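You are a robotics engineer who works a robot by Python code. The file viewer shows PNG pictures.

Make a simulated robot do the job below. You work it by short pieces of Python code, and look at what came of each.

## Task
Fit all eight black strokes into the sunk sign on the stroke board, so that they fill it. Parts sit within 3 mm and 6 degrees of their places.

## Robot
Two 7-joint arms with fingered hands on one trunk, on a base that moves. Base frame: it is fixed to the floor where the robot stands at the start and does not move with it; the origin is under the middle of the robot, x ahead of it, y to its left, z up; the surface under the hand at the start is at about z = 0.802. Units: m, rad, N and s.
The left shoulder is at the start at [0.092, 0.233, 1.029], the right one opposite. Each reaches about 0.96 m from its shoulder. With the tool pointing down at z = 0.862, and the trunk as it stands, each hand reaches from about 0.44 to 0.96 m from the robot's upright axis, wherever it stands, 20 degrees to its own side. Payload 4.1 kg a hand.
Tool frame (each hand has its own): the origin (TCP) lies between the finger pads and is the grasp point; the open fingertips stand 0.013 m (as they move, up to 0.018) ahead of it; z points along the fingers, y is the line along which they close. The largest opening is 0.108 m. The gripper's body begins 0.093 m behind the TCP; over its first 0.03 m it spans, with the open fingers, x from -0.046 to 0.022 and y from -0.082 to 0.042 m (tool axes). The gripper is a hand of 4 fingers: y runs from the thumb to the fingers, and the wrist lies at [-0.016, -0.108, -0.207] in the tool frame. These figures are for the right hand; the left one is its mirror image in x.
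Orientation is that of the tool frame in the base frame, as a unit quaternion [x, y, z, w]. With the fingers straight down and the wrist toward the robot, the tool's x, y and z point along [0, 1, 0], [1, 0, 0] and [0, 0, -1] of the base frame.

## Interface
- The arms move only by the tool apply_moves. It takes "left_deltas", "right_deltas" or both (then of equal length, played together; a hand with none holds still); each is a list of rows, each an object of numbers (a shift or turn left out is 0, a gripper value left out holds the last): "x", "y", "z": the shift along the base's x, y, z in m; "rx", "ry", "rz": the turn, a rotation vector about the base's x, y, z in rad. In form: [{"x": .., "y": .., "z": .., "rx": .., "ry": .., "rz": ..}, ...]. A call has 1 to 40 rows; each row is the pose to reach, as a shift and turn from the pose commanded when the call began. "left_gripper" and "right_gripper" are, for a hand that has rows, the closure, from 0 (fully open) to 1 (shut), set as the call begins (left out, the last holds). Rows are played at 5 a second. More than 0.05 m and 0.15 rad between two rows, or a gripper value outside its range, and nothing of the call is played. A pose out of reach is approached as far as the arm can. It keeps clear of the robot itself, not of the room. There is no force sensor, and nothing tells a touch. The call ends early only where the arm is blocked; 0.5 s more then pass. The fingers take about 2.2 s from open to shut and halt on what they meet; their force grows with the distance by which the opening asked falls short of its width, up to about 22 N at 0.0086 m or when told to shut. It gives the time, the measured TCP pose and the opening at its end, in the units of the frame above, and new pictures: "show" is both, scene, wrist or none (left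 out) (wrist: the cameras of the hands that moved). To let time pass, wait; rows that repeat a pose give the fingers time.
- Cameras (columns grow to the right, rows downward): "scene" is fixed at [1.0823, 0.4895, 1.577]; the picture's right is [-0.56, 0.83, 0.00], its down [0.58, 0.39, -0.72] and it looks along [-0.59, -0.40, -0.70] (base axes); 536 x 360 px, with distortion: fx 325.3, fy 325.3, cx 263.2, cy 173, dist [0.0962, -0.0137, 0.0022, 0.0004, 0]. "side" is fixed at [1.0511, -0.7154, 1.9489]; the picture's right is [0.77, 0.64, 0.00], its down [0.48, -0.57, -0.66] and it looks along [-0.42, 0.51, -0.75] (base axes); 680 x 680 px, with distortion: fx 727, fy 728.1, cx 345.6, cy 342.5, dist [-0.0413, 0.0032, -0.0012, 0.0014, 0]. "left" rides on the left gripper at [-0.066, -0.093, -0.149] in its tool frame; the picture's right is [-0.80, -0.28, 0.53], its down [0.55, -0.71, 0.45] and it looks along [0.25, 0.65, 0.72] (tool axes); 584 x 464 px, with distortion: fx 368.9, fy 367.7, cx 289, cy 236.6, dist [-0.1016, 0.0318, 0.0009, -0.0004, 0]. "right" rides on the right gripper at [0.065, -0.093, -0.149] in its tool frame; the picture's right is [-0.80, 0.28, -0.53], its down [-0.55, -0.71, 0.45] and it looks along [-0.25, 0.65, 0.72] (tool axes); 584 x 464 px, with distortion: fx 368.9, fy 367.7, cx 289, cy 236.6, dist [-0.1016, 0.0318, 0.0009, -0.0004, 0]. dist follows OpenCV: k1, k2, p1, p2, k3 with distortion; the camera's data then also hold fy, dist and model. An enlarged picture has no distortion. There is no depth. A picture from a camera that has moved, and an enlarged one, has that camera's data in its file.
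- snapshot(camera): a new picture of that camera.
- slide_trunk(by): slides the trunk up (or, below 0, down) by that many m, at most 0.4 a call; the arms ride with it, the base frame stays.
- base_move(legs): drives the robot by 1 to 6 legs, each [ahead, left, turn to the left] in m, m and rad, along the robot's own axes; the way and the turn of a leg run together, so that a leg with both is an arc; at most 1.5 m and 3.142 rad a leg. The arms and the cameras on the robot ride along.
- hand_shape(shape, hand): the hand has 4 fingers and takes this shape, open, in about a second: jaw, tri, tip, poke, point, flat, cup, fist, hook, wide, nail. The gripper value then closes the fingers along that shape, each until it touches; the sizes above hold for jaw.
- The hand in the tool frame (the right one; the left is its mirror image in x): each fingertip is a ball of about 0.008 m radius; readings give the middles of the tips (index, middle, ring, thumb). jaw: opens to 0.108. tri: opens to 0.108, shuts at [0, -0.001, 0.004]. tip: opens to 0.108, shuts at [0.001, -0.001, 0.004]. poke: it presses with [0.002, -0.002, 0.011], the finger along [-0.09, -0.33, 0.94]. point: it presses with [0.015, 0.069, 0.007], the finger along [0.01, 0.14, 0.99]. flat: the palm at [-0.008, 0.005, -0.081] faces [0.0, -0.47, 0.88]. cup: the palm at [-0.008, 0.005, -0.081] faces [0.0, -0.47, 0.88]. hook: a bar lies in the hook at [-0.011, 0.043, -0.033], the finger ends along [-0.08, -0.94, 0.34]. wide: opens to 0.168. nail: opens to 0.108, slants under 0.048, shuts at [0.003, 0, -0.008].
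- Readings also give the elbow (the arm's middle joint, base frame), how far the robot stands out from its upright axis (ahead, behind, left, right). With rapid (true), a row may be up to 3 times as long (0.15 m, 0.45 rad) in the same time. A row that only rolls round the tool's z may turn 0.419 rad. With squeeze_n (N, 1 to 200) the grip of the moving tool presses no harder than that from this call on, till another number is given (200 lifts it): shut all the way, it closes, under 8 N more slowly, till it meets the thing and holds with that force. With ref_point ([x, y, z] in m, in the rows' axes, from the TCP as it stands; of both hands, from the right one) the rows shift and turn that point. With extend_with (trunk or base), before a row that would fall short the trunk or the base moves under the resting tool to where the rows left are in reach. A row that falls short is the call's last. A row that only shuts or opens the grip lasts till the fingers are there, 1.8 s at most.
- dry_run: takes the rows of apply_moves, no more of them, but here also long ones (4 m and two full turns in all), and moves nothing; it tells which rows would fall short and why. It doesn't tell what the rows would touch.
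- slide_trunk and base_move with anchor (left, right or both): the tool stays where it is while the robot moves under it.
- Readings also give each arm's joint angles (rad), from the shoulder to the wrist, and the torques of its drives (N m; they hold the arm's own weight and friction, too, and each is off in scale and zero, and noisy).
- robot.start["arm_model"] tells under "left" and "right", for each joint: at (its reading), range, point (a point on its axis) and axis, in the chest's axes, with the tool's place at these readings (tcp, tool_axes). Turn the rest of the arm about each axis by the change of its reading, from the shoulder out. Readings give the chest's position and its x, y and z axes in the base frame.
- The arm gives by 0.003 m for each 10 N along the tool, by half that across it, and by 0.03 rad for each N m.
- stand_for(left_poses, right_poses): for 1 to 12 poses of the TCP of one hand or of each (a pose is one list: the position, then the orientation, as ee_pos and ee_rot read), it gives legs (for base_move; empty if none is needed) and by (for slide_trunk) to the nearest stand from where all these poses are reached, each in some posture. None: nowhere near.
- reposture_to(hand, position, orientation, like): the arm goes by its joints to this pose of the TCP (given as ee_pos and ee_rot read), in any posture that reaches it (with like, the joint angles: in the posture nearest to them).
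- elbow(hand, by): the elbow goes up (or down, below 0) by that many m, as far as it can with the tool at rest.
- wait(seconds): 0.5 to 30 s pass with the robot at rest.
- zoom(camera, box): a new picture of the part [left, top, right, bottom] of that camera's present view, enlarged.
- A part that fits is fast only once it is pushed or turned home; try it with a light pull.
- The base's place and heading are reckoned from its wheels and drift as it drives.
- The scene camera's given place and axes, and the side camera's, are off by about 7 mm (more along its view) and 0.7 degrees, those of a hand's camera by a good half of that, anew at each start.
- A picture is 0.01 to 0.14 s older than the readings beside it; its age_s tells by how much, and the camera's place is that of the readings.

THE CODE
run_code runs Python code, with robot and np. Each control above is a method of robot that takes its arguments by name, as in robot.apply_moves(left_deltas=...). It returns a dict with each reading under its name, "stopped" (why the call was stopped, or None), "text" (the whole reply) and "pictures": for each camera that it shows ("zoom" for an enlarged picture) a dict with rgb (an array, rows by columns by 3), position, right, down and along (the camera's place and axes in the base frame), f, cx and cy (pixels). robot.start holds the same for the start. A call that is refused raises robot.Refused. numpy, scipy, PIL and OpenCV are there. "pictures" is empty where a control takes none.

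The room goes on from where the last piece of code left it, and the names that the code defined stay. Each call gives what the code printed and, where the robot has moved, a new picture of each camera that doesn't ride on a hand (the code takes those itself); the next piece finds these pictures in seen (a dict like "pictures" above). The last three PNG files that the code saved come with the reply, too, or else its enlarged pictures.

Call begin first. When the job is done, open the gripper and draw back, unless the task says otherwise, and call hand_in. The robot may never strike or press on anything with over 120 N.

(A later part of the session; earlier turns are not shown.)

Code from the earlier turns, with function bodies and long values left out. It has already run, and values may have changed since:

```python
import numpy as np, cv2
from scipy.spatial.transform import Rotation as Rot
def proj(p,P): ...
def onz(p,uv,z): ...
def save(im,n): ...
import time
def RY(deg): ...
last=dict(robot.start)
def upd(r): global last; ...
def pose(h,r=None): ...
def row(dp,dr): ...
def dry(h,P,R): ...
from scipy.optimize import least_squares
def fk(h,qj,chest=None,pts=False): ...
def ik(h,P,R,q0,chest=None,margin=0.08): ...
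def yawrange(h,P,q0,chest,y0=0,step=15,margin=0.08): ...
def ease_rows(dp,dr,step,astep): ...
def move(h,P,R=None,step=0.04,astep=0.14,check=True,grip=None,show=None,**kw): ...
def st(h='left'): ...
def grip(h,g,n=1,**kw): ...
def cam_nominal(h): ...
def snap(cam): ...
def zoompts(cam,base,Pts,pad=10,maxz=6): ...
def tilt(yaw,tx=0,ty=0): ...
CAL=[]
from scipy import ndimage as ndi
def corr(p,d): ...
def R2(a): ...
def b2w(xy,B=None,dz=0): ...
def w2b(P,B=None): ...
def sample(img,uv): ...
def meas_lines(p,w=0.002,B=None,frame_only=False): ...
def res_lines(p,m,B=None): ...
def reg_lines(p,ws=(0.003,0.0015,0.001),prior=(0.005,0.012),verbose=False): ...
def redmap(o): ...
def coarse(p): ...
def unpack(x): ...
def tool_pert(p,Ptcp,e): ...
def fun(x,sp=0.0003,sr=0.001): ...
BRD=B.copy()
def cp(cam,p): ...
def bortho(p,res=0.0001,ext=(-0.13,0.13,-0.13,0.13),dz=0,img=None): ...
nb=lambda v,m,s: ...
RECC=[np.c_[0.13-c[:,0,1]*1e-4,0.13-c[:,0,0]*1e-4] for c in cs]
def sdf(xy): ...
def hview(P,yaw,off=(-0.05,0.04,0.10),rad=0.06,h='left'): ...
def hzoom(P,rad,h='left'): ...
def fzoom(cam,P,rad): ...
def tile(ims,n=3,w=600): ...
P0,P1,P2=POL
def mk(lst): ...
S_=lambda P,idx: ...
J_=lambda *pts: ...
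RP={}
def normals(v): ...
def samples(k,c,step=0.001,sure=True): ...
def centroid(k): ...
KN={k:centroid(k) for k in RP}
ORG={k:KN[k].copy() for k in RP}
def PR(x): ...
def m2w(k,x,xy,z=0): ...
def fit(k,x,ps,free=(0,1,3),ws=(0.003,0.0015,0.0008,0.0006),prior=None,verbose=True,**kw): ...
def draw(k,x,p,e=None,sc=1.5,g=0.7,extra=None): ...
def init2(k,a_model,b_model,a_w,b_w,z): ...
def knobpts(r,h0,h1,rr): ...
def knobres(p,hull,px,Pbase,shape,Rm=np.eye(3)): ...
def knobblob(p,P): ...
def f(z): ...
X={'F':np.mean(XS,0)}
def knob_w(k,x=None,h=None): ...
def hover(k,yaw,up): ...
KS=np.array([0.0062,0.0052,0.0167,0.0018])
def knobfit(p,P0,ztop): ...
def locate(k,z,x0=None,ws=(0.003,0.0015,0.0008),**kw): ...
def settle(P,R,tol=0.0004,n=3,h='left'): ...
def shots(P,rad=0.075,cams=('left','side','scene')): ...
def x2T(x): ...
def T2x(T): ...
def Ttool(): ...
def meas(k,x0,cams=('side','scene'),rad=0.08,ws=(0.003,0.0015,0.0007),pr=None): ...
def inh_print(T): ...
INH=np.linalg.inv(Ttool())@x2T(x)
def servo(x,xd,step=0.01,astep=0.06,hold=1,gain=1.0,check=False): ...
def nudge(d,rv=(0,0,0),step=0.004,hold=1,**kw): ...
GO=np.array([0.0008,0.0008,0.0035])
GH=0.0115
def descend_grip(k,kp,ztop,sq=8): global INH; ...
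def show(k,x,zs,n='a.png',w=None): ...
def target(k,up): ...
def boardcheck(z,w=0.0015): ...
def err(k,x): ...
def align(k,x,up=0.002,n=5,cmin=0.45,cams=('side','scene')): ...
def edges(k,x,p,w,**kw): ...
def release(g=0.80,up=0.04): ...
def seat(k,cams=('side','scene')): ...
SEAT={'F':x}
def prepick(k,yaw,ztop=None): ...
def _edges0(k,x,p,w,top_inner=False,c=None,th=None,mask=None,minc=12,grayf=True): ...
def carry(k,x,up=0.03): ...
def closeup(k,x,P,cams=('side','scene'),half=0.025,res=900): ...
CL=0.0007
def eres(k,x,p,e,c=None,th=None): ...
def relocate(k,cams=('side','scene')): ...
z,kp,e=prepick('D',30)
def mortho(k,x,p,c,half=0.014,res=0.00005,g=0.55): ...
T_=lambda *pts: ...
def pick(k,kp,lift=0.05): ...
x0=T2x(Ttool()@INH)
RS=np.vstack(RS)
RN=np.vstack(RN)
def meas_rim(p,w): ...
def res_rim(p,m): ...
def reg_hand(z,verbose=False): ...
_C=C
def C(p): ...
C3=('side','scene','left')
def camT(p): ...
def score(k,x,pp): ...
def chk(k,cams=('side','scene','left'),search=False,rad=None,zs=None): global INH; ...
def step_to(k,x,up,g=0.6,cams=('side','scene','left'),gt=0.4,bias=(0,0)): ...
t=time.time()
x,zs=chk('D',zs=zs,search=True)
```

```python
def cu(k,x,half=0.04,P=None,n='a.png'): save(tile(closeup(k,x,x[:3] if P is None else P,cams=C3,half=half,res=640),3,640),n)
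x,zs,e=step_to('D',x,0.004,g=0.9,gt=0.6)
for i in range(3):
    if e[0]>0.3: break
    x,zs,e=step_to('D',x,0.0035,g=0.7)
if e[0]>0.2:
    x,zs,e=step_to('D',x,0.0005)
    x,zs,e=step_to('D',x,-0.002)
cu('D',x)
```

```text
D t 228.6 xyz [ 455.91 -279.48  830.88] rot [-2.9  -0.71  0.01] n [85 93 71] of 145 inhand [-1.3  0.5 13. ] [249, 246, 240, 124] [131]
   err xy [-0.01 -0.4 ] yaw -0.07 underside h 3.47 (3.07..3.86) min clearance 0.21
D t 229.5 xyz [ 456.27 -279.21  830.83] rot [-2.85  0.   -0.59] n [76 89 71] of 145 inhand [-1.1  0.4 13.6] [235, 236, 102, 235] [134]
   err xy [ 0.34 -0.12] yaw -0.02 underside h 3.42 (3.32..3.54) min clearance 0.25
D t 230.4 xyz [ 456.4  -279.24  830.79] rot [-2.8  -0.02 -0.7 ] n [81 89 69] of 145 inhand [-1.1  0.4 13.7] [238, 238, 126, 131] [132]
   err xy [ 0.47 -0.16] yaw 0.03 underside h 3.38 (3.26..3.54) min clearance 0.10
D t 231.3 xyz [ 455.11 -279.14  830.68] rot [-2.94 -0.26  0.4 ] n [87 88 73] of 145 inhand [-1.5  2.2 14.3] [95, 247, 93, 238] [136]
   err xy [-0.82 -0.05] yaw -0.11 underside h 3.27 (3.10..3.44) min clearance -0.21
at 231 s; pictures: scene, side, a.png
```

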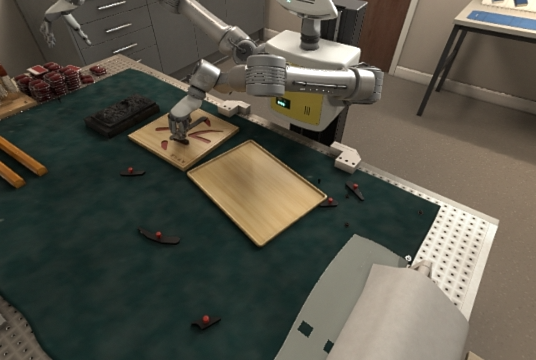

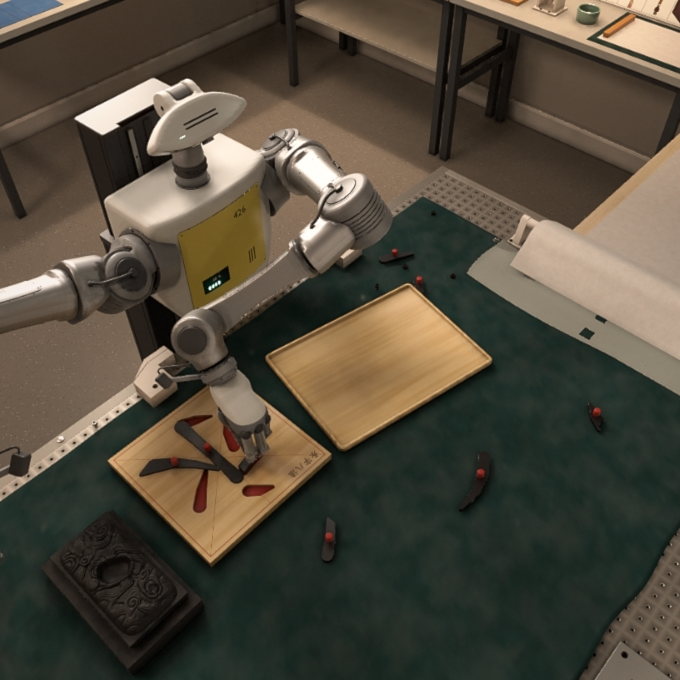

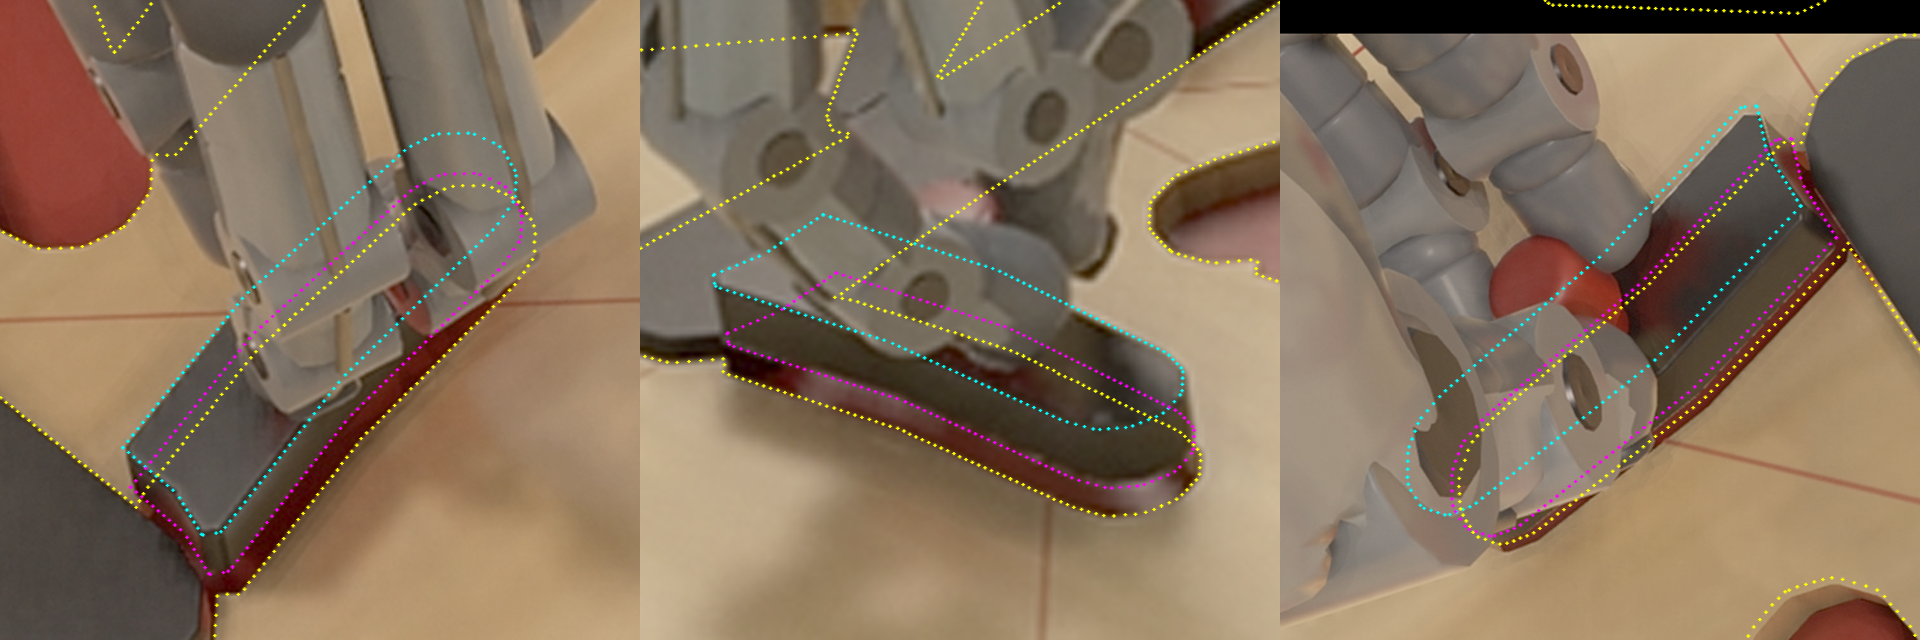

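```python
def Tof(ps):
    T=np.eye(4); T[:3,:3]=ps[1].as_matrix(); T[:3,3]=ps[0]; return T
Ms=[np.linalg.inv(Tof(c['pose']))@camT(corr(c['pic'],np.zeros(6))) for c in CAL]
print(np.array([m[:3,3] for m in Ms])*1000)
MT=np.eye(4); MT[:3,3]=np.median([m[:3,3] for m in Ms],0); MT[:3,:3]=Rot.from_matrix([m[:3,:3] for m in Ms]).mean().as_matrix()
def toolof(z,reg=None):
    T=camT(corr(z,np.zeros(6)))@np.linalg.inv(MT)
    if reg is not None: T=camT(reg)@np.linalg.inv(camT(_C(z)))@T
    return T
print((toolof(zs[2])[:3,3]-Ttool()[:3,3])*1000)
```

```text
[[ -64.0493  -92.404  -151.5   ]
 [ -66.8936  -92.397  -148.9   ]
 [ -66.6341  -93.2746 -148.8087]
 [ -67.9186  -92.0417 -150.6625]
 [ -66.0372  -92.4984 -149.3815]
 [ -66.4944  -93.6321 -149.9932]
 [ -67.0177  -93.3518 -150.0105]
 [ -64.195   -92.4091 -151.2466]
 [ -67.8003  -92.2774 -151.0955]
 [ -65.2737  -92.8701 -148.4184]
 [ -65.4747  -90.4299 -149.9781]
 [ -67.0078  -93.5175 -148.6324]]
[-0.8157  1.2251 -0.2766]
at 231 s; pictures: none, as the robot has not moved
```

```python
MT[:3,3]=[-0.0661,-0.0928,-0.1494]
def chk(k,cams=('side','scene','left'),search=False,rad=None,zs=None):
    global INH
    Tt=Ttool(); x0=T2x(Tt@INH); rad=rad or max(0.055,np.linalg.norm(RP[k][0]-ORG[k],axis=1).max()*0.95)
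    over=np.abs(w2b(x0[:3])).max()<0.135
    if zs is None: zs=shots(x0[:3],rad,[c for c in cams if over or c!='left'])
    rv=np.array([0,0,1.])
    for z in zs:
        if z['cam']=='left':
            z.pop('reg',None); z['reg']=reg_hand(z); Tt=toolof(z,z['reg']); x0=T2x(Tt@INH)
            rv=z['reg']['position']-x0[:3]; rv/=np.linalg.norm(rv)
    pp=[C(z) for z in zs]; res=[]
    starts=[(0,0,(0.0012,0.0007,0.0005)),(0,0,(0.003,0.0015,0.0007,0.0005)),(0.002,0,(0.002,0.001,0.0005)),(-0.002,0,(0.002,0.001,0.0005))]
    if search: starts+=[(a,dy,(0.004,0.0025,0.0015,0.0007,0.0005)) for dy in(0,-5,5,-10,10) for a in(-0.002,0.002)]
    for a,dy,ws in starts:
        y=x0.copy(); y[3]+=np.radians(dy); y[:3]+=a*rv
        x,E=fit(k,y,pp,free=range(6),ws=ws,top_inner=True,prior=[.003,.003,.003,.1,.05,.05],verbose=False)
        res.append((score(k,x,pp),x))
    n,x=max(res,key=lambda r:np.sum(np.sqrt(r[0]))); INH=np.linalg.inv(Tt)@x2T(x)
    print(k,'t',last['time_s'],'xyz',(x[:3]*1000).round(2),'rot',np.degrees(x[3:]).round(2),'n',np.round(n).astype(int),'of',len(samples(k,CL)[0]),'inhand',(INH[:3,3]*1000).round(1),[int(sum(r[0])) for r in res][:4],[p['nreg'] for p in pp if 'nreg' in p])
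    return x,zs
INH=np.linalg.inv(toolof(zs[2],zs[2]['reg']))@x2T(x)
nudge([0.0007,0.0001,-0.002]); x,zs=chk('D'); e=err('D',x)
if e[0]>0.05:
    nudge([0,0,-0.003]); x,zs=chk('D'); e=err('D',x)
cu('D',x)
```

```text
D t 232.2 xyz [ 456.48 -278.91  828.75] rot [-2.89 -0.18 -0.06] n [70 88 69] of 145 inhand [-2.3  2.8 14.6] [223, 216, 226, 151] [123]
   err xy [0.55 0.17] yaw -0.06 underside h 1.34 (1.24..1.45) min clearance 0.11
D t 233.3 xyz [ 455.5  -278.76  825.45] rot [-2.52 -0.73  0.46] n [50 46 43] of 145 inhand [-2.3  2.8 15.2] [136, 135, 87, 139] [116]
   err xy [-0.42  0.33] yaw 0.31 underside h -1.96 (-2.38..-1.56) min clearance -0.03
at 233 s; pictures: scene, side, a.png
```

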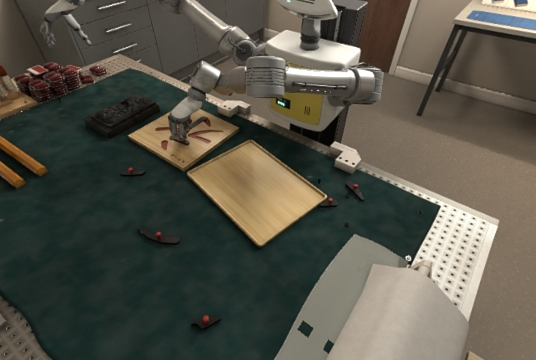

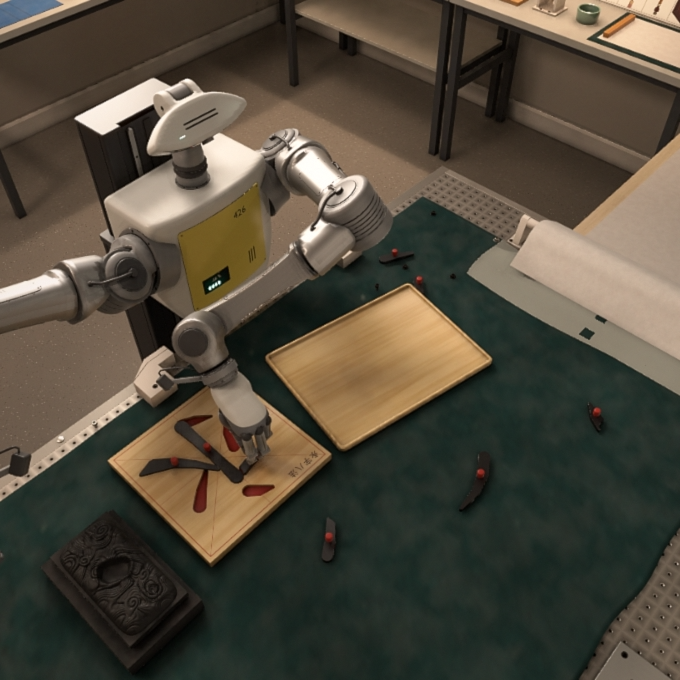

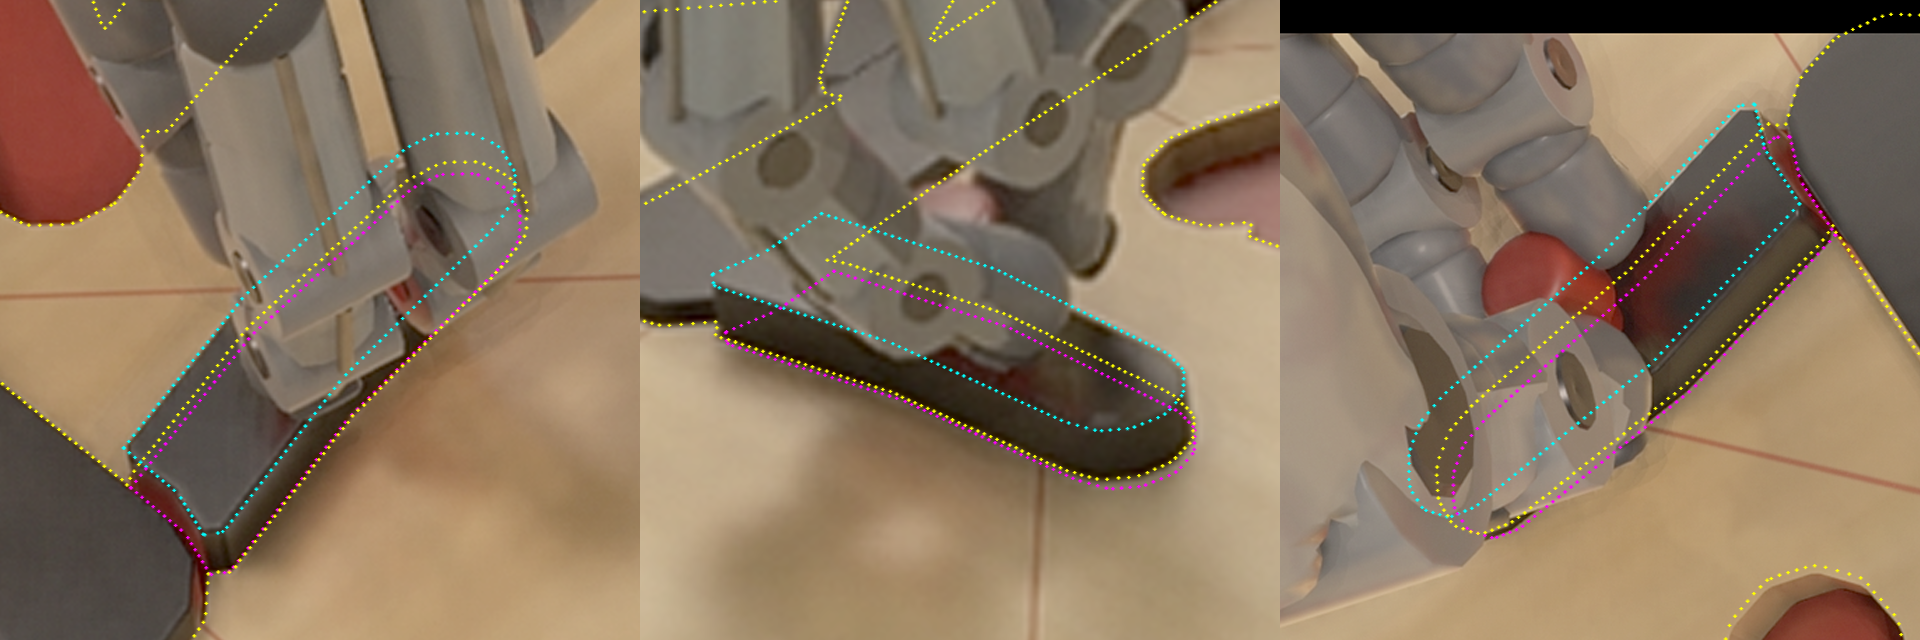

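```python
nudge([0.0001,0,-0.0037]); x,zs=chk('D'); e=err('D',x)
def finish(k,g=0.84):
    release(g)
    move('left',[0.60,0.0,0.93],RY(-40)); grip('left',0.74,1)
    x,zs=seat(k); SEAT[k]=x; [boardcheck(z) for z in zs]
    save(tile([z['rgb'] for z in zs]+[draw(k,x,C(z)) for z in zs],4,480),'b.png')
    return x,zs
if e[1]<-4.5: x,zs=finish('D')
```

```text
D t 234.4 xyz [ 456.14 -278.87  821.94] rot [-2.99 -0.26 -1.03] n [28 49 36] of 145 inhand [-2.2  2.8 14.8] [113, 102, 97, 101] [109]
   err xy [0.22 0.22] yaw -0.16 underside h -5.47 (-5.75..-5.12) min clearance 0.26
D xyz [ 455.14 -279.59  820.48] yaw/tilt [-2.56  0.43 -0.35] n [92, 98] of 145 mad [0.23, 0.08]
   err xy [-0.78 -0.5 ] yaw 0.27 underside h -6.93 (-7.17..-6.68) min clearance -0.09
   board in side 137 shift mm [-0.06 -0.03] deg 0.011 mad 0.04
   board in scene 255 shift mm [0.23 0.07] deg -0.003 mad 0.03
at 242 s; pictures: scene, side, b.png
```

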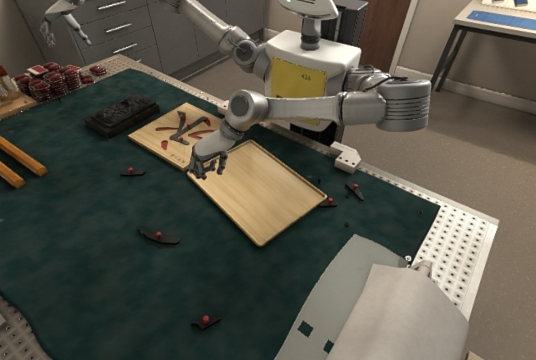

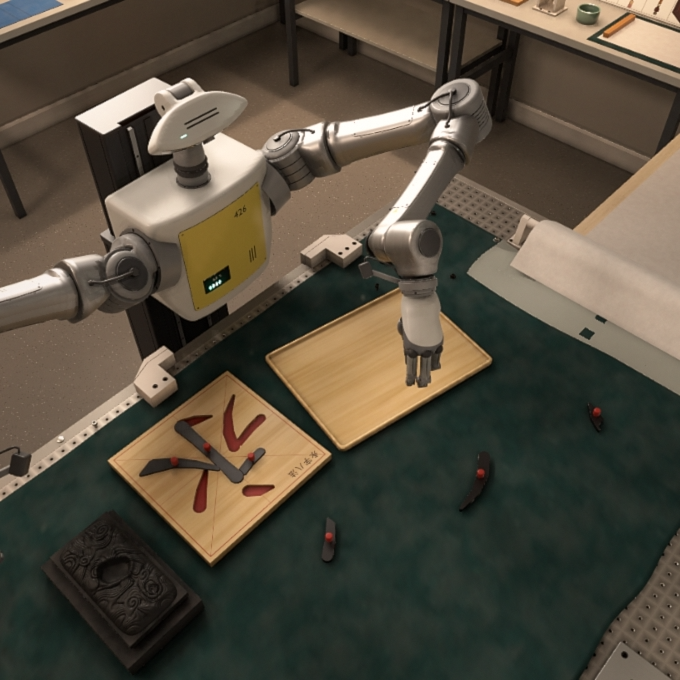

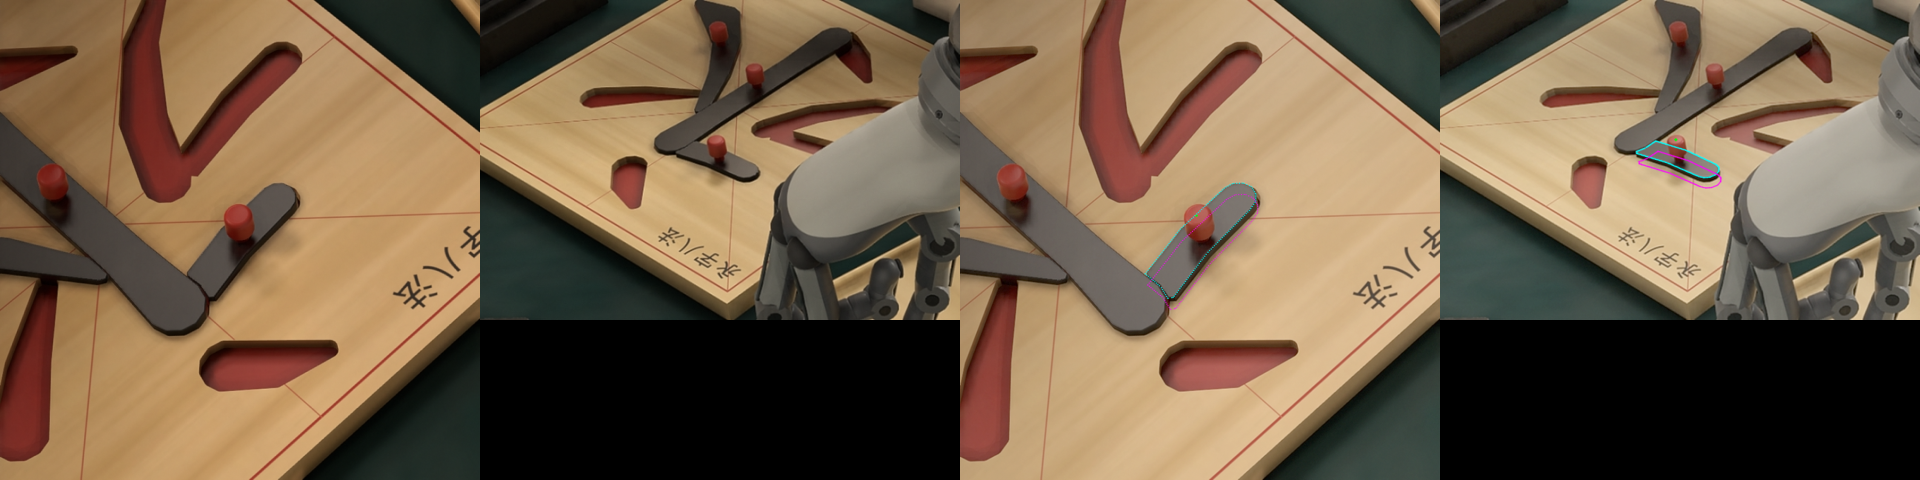

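```python
X['B'][2]=0.811
relocate('B')
def dry2(P,R):
    return dry('left',P,R)['text'].split('\n')[0][:170]
for y in(-20,0,20,35):
    R=RY(y); R2_=RY(y-83-4)
    print(y,'pick:',dry2(knob_w('B')-R.apply(GO),R),'| place:',dry2(b2w(KN['B'],dz=0.017),R2_))
```

```text
knob moved [-0.4  0.5] res 0.35
B xyz [887.58 221.93 811.  ] yaw/tilt [79.49  0.    0.  ] n [109, 123] of 138 mad [0.23, 0.21]
-20 pick: every row is in reach | place: every row is in reach
0 pick: every row is in reach | place: every row is in reach
20 pick: every row is in reach | place: every row is in reach
35 pick: every row is in reach | place: every row is in reach
at 242 s; pictures: scene, side, 530_zoom.png, 531_zoom.png
```

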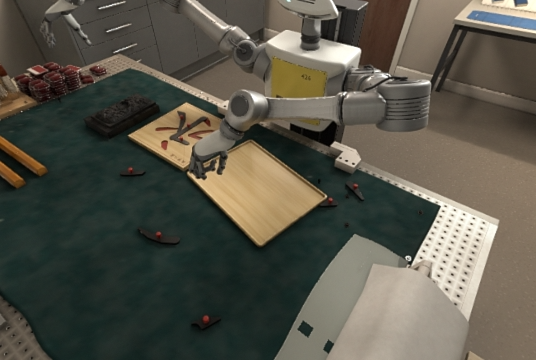

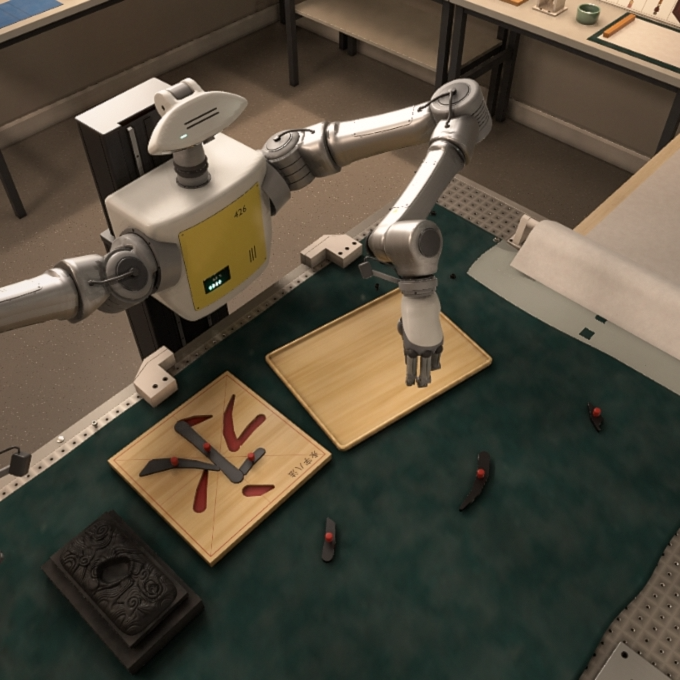

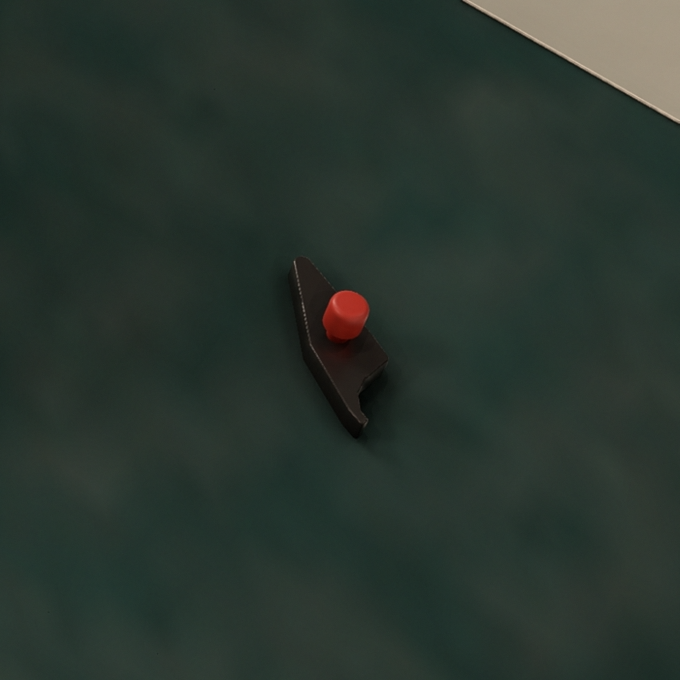

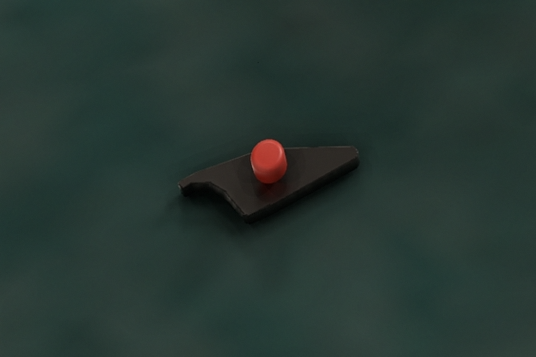

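```python
def pick(k,z,kp,lift=0.05,sq=8):
    global INH
    Tt=toolof(z); pr,q=pose('left'); p=Tt[:3,3]
    if np.linalg.norm(kp-knob_w(k)[:2])>0.005: raise RuntimeError('knob not where expected')
    zt=X[k][2]; pz=(p[2]+pr[2])/2
    kp2,_=knobfit(C(z),kp,zt+(p[2]-pz))
    d=np.r_[kp2-q.apply(GO)[:2]-p[:2],zt+GH-q.apply(GO)[2]-pz]
    rows=[row([d[0],d[1],0],[0,0,0])]+[row([d[0],d[1],r['z']],[0,0,0]) for r in ease_rows(np.array([0,0,d[2]]),np.zeros(3),0.008,1)]; rows+=[rows[-1]]
    t=robot.dry_run(left_deltas=rows)['text']
    if 'every row is in reach' not in t: raise RuntimeError(t)
    upd(robot.apply_moves(left_deltas=rows)); print('d',d*1000,'now',pose('left')[0])
    T=np.eye(4); T[:3,:3]=q.as_matrix(); T[:3,3]=knob_w(k)-q.apply(GO); INH=np.linalg.inv(T)@x2T(X[k])
    grip('left',1.0,6,squeeze_n=sq); print(last['left_gripper_width'],last['left_fingertips'])
    nudge([0,0,lift],step=0.01,hold=1)
move('left',[0.80,0.15,0.92],RY(10))
z,kp,e=prepick('B',28)
save(draw('B',X['B'],C(z),extra=knobpts(*KS)[::5]+np.r_[kp,0.811]),'b.png')
if e<0.4:
    pick('B',z,kp)
    move('left',[0.55,0.02,0.88],RY(-55),step=0.03,astep=0.1)
    x,zs=chk('B',search=True); show('B',x,zs); print(last['left_gripper_width'],last['left_fingertips'])
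```

```text
left [0.8861 0.2198 0.8538] yaw 27.99 tilt(0.22,0.14) w 0.0269 q [ 1.7   0.64 -1.78  1.02  1.34 -1.08  1.36] elb [0.4624, 0.3135, 1.0974] chest [0.0038, -0.003, 1.0062] t 247.3
knob [884.8 221.5] expected [887.6 221.9 822.5] res 0.14
d [ -0.9885  -1.5814 -27.9185] now [0.8862 0.2197 0.8271]
0.0052 [[-0.0086, 0.0056, 0.0044], [0.0101, 0.0092, 0.0045], [0.0272, -0.0051, -0.0704], [-0.0008, -0.0106, 0.0031]]
B t 258.9 xyz [553.22  21.01 865.66] rot [4.06 2.54 2.57] n [85 87] of 138 inhand [ 3.   0.6 16. ] [74, 172, 58, 169] []
0.0033 [[-0.0095, 0.0067, 0.0034], [0.0101, 0.0092, 0.0045], [0.0272, -0.0051, -0.0704], [-0.0014, -0.0101, 0.0031]]
at 259 s; pictures: scene, side, b.png, a.png
```

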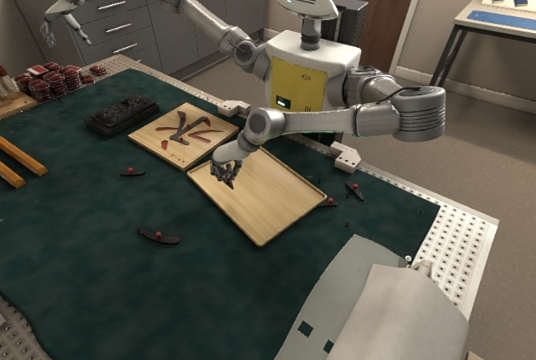

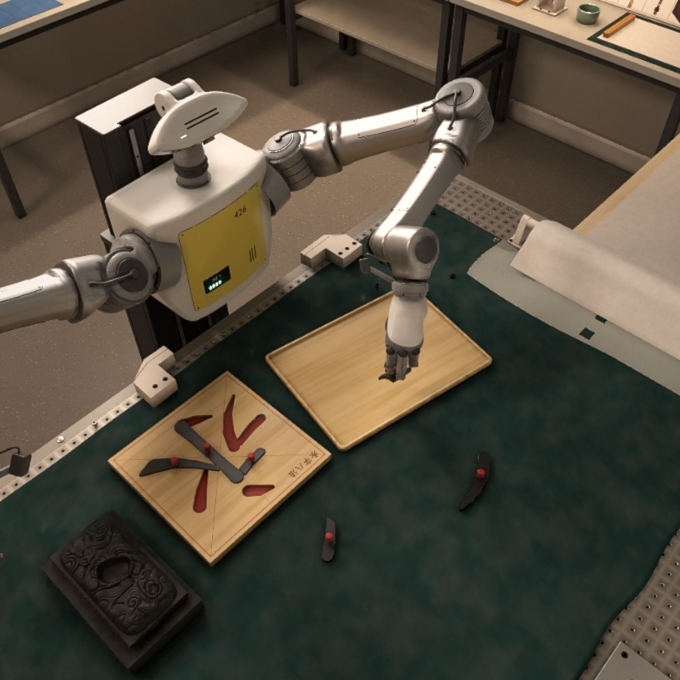

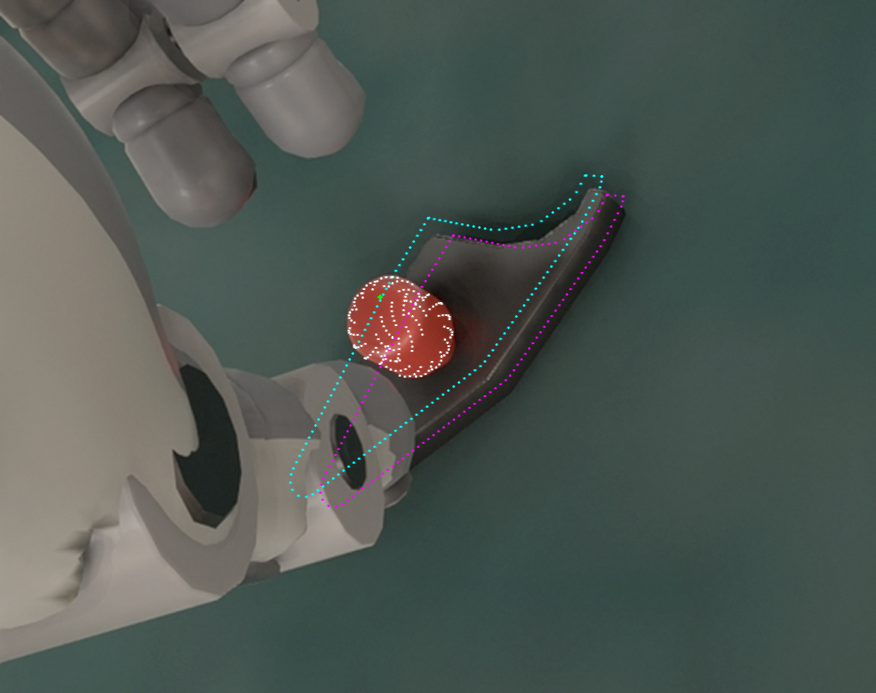

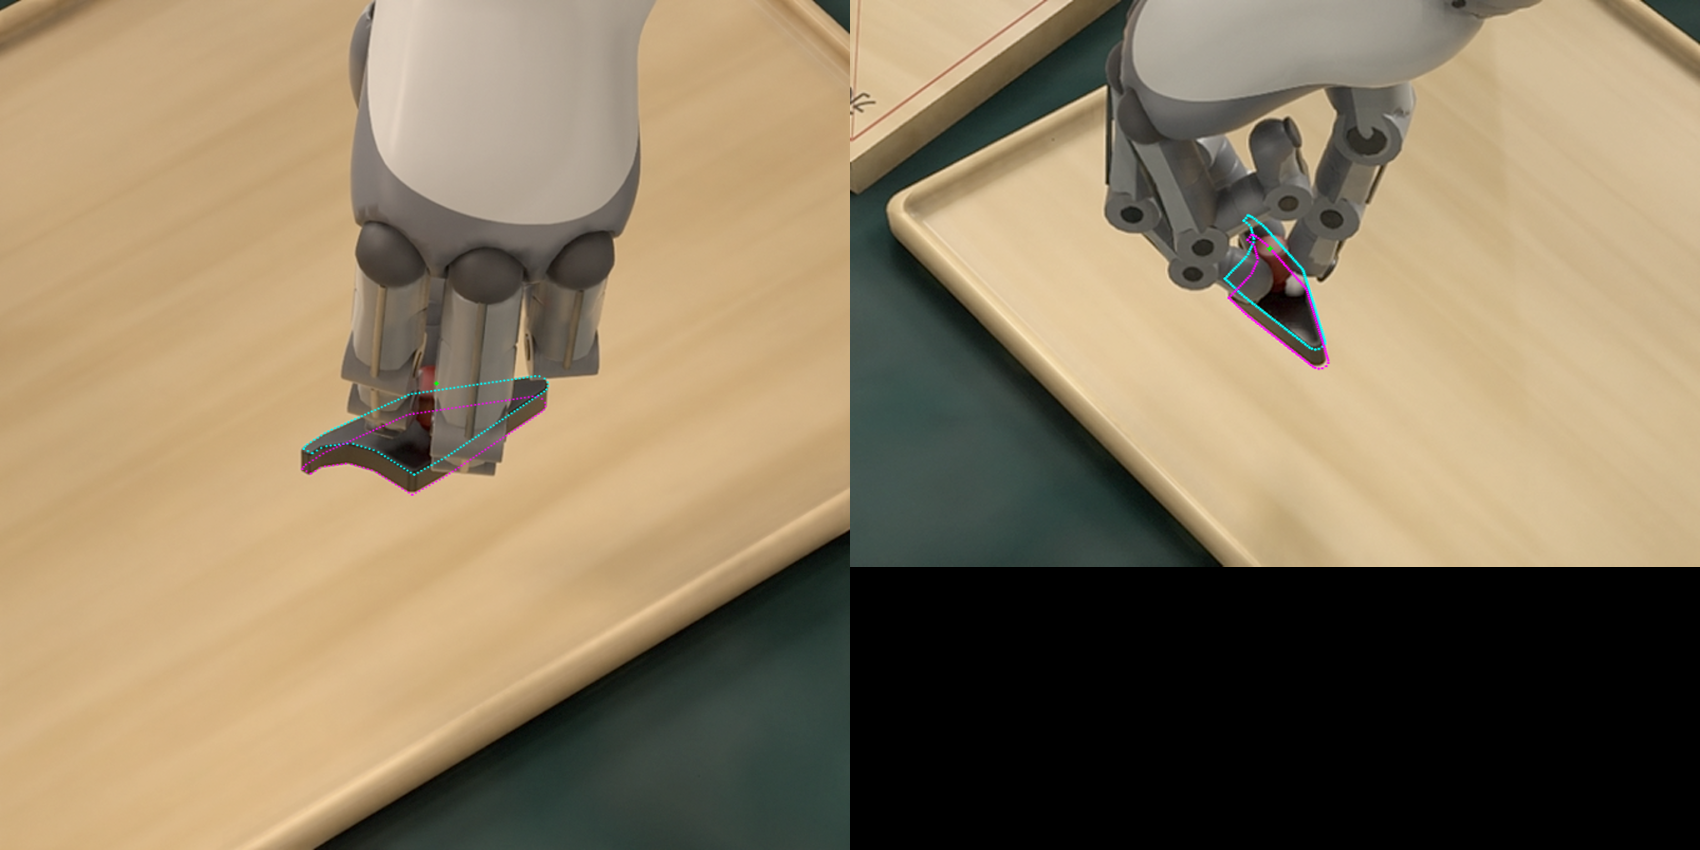

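```python
def carry(k,x,up=0.03):
    servo(x,target(k,up),step=0.03,astep=0.1,check=True); st()
    x,zs=chk(k,search=True); err(k,x); [boardcheck(z) for z in zs if z['cam']!='left']
    return x,zs
x,zs=carry('B',x)
x,zs,e=step_to('B',x,0.010,g=0.9,gt=0.9,bias=(-1.5,1.5))
x,zs,e=step_to('B',x,0.004,g=0.8,gt=0.7,bias=(-1.5,1.5))
show('B',x,zs,'b.png'); cu('B',x)
```

```text
left [ 0.304  -0.284   0.8711] yaw -61.51 tilt(1.82,-2.97) w 0.0007 q [ 1.97  0.18 -1.47  2.2   0.92 -1.09  1.65] elb [0.4331, 0.1175, 1.1587] chest [0.0028, -0.0028, 1.0077] t 263.6
B t 263.6 xyz [ 306.34 -283.89  856.74] rot [-3.8   1.59  0.57] n [87 80 69] of 138 inhand [ 1.3  1.1 16.4] [231, 234, 211, 182] [157]
   err xy [-1.85  0.03] yaw -0.98 underside h 29.33 (28.82..29.93) min clearance -1.62
   board in side 98 shift mm [ 0.05 -0.02] deg 0.004 mad 0.01
   board in scene 203 shift mm [-0.02 -0.21] deg -0.002 mad 0.05
B t 265.9 xyz [ 306.76 -282.85  836.99] rot [-3.29  0.58 -0.24] n [73 81 66] of 138 inhand [ 1.5  1.1 16.6] [216, 213, 161, 220] [72]
   err xy [-1.43  1.07] yaw -0.47 underside h 9.58 (9.22..9.93) min clearance -1.24
B t 267.2 xyz [ 306.39 -282.99  830.98] rot [-2.51 -1.9  -1.11] n [94 58 71] of 138 inhand [ 1.4  0.9 16.5] [218, 222, 218, 168] [60]
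   err xy [-1.8   0.94] yaw 0.32 underside h 3.57 (2.96..4.23) min clearance -1.02
at 267 s; pictures: scene, side, b.png, a.png
```

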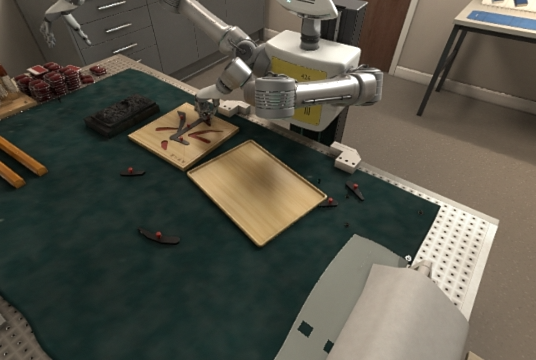

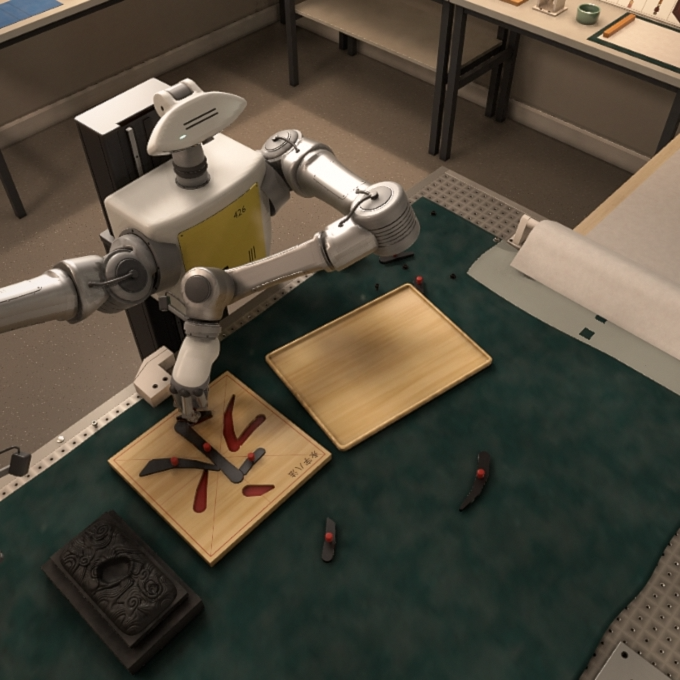

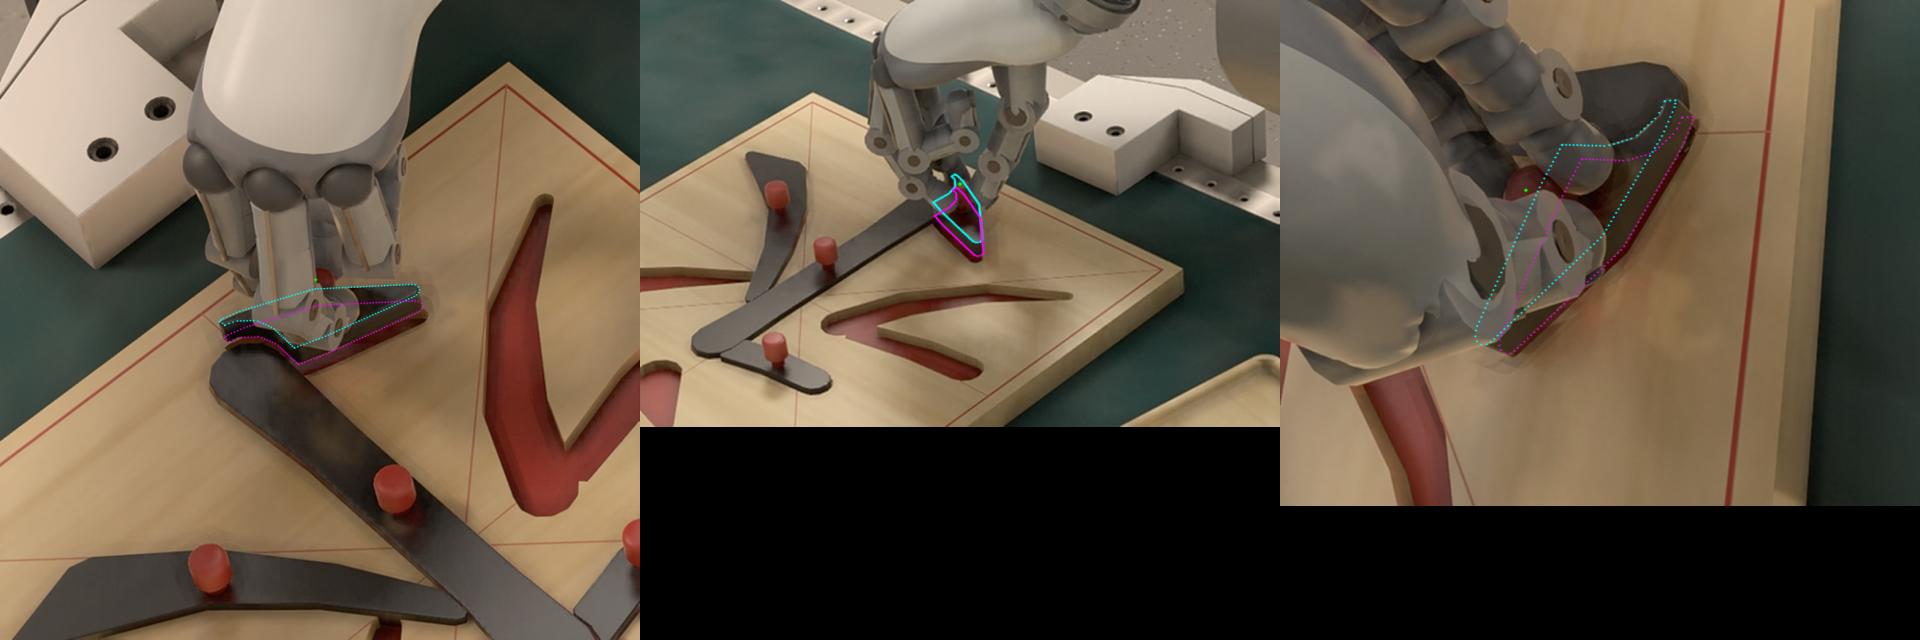

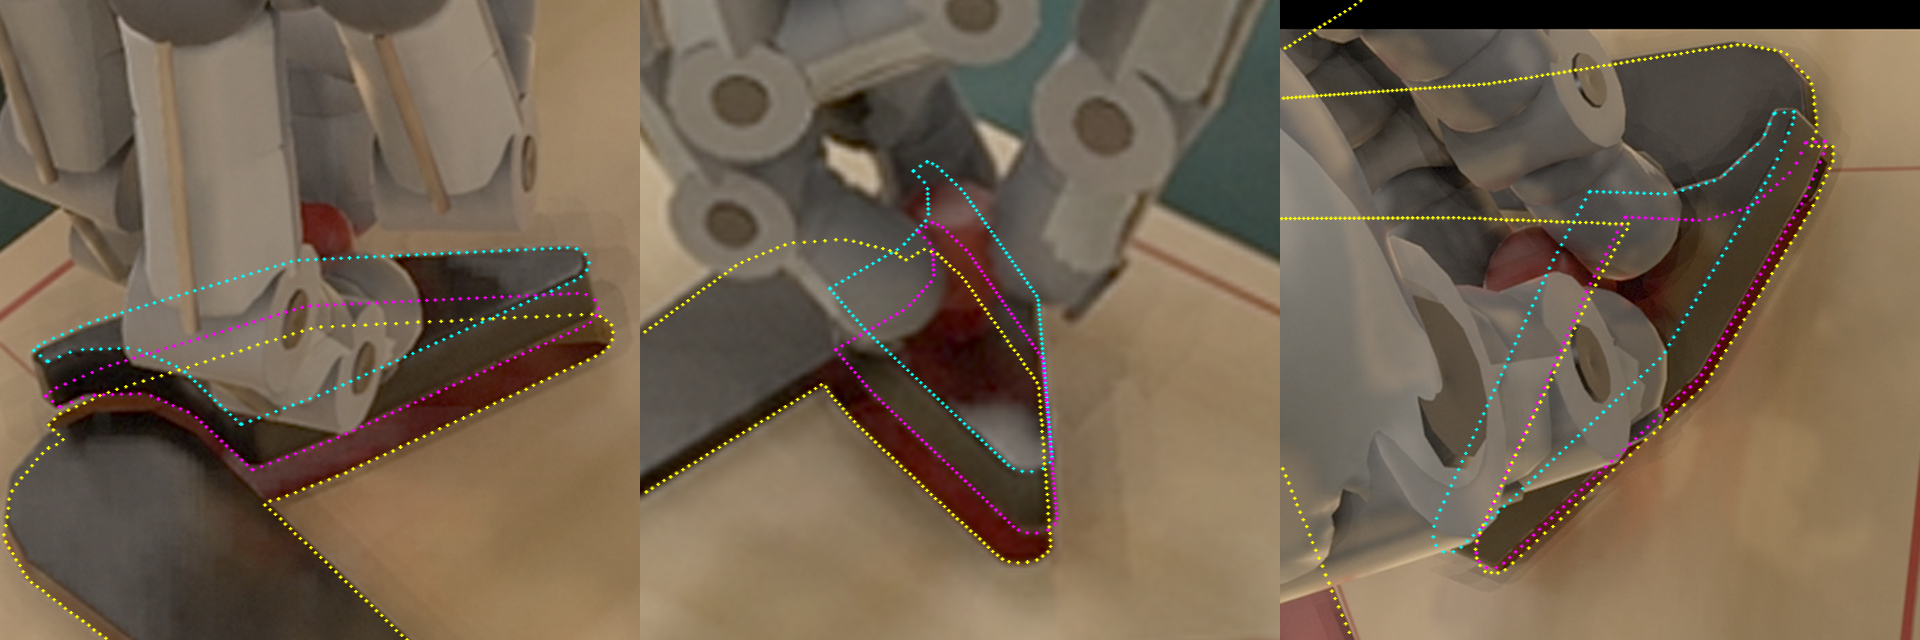

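```python
x,zs,e=step_to('B',x,0.0008,g=0.7,gt=0.5,bias=(-1.5,1.2))
if e[1]<1.8:
    nudge([0.0033,-0.0022,0],step=0.002); x,zs=chk('B'); e=err('B',x)
    xa,_=fit('A',SEAT['A'],[C(fzoom(c,SEAT['A'][:3],0.09)) for c in('side','scene')],ws=(0.002,0.001,0.0006),top_inner=True); err('A',xa)
    x,zs,e=step_to('B',x,0.0008,g=0.7,gt=0.3)
cu('B',x)
```

```text
B t 268.3 xyz [ 306.66 -283.09  828.35] rot [-2.33  0.74  0.33] n [76 77 77] of 138 inhand [ 1.1  1.4 16.7] [229, 214, 154, 140] [50]
   err xy [-1.53  0.83] yaw 0.50 underside h 0.95 (0.70..1.22) min clearance -1.30
B t 269.6 xyz [ 309.52 -284.93  828.68] rot [-4.11  0.69  0.09] n [72 70 79] of 138 inhand [ 1.1  1.1 16.6] [221, 221, 217, 149] [54]
   err xy [ 1.33 -1.01] yaw -1.28 underside h 1.27 (1.00..1.57) min clearance -1.38
A xyz [ 379.76 -316.99  820.99] yaw/tilt [-2.64 -1.19 -0.02] n [239, 266] of 331 mad [0.08, 0.11]
   err xy [ 0.26 -0.28] yaw 0.19 underside h -6.42 (-6.75..-6.04) min clearance 0.07
B t 270.6 xyz [ 308.07 -284.36  828.2 ] rot [-3.47 -0.55 -0.2 ] n [61 54 67] of 138 inhand [ 0.9  1.4 16.7] [181, 128, 96, 170] [52]
   err xy [-0.12 -0.44] yaw -0.64 underside h 0.79 (0.58..0.97) min clearance 0.33
at 271 s; pictures: scene, side, a.png
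```

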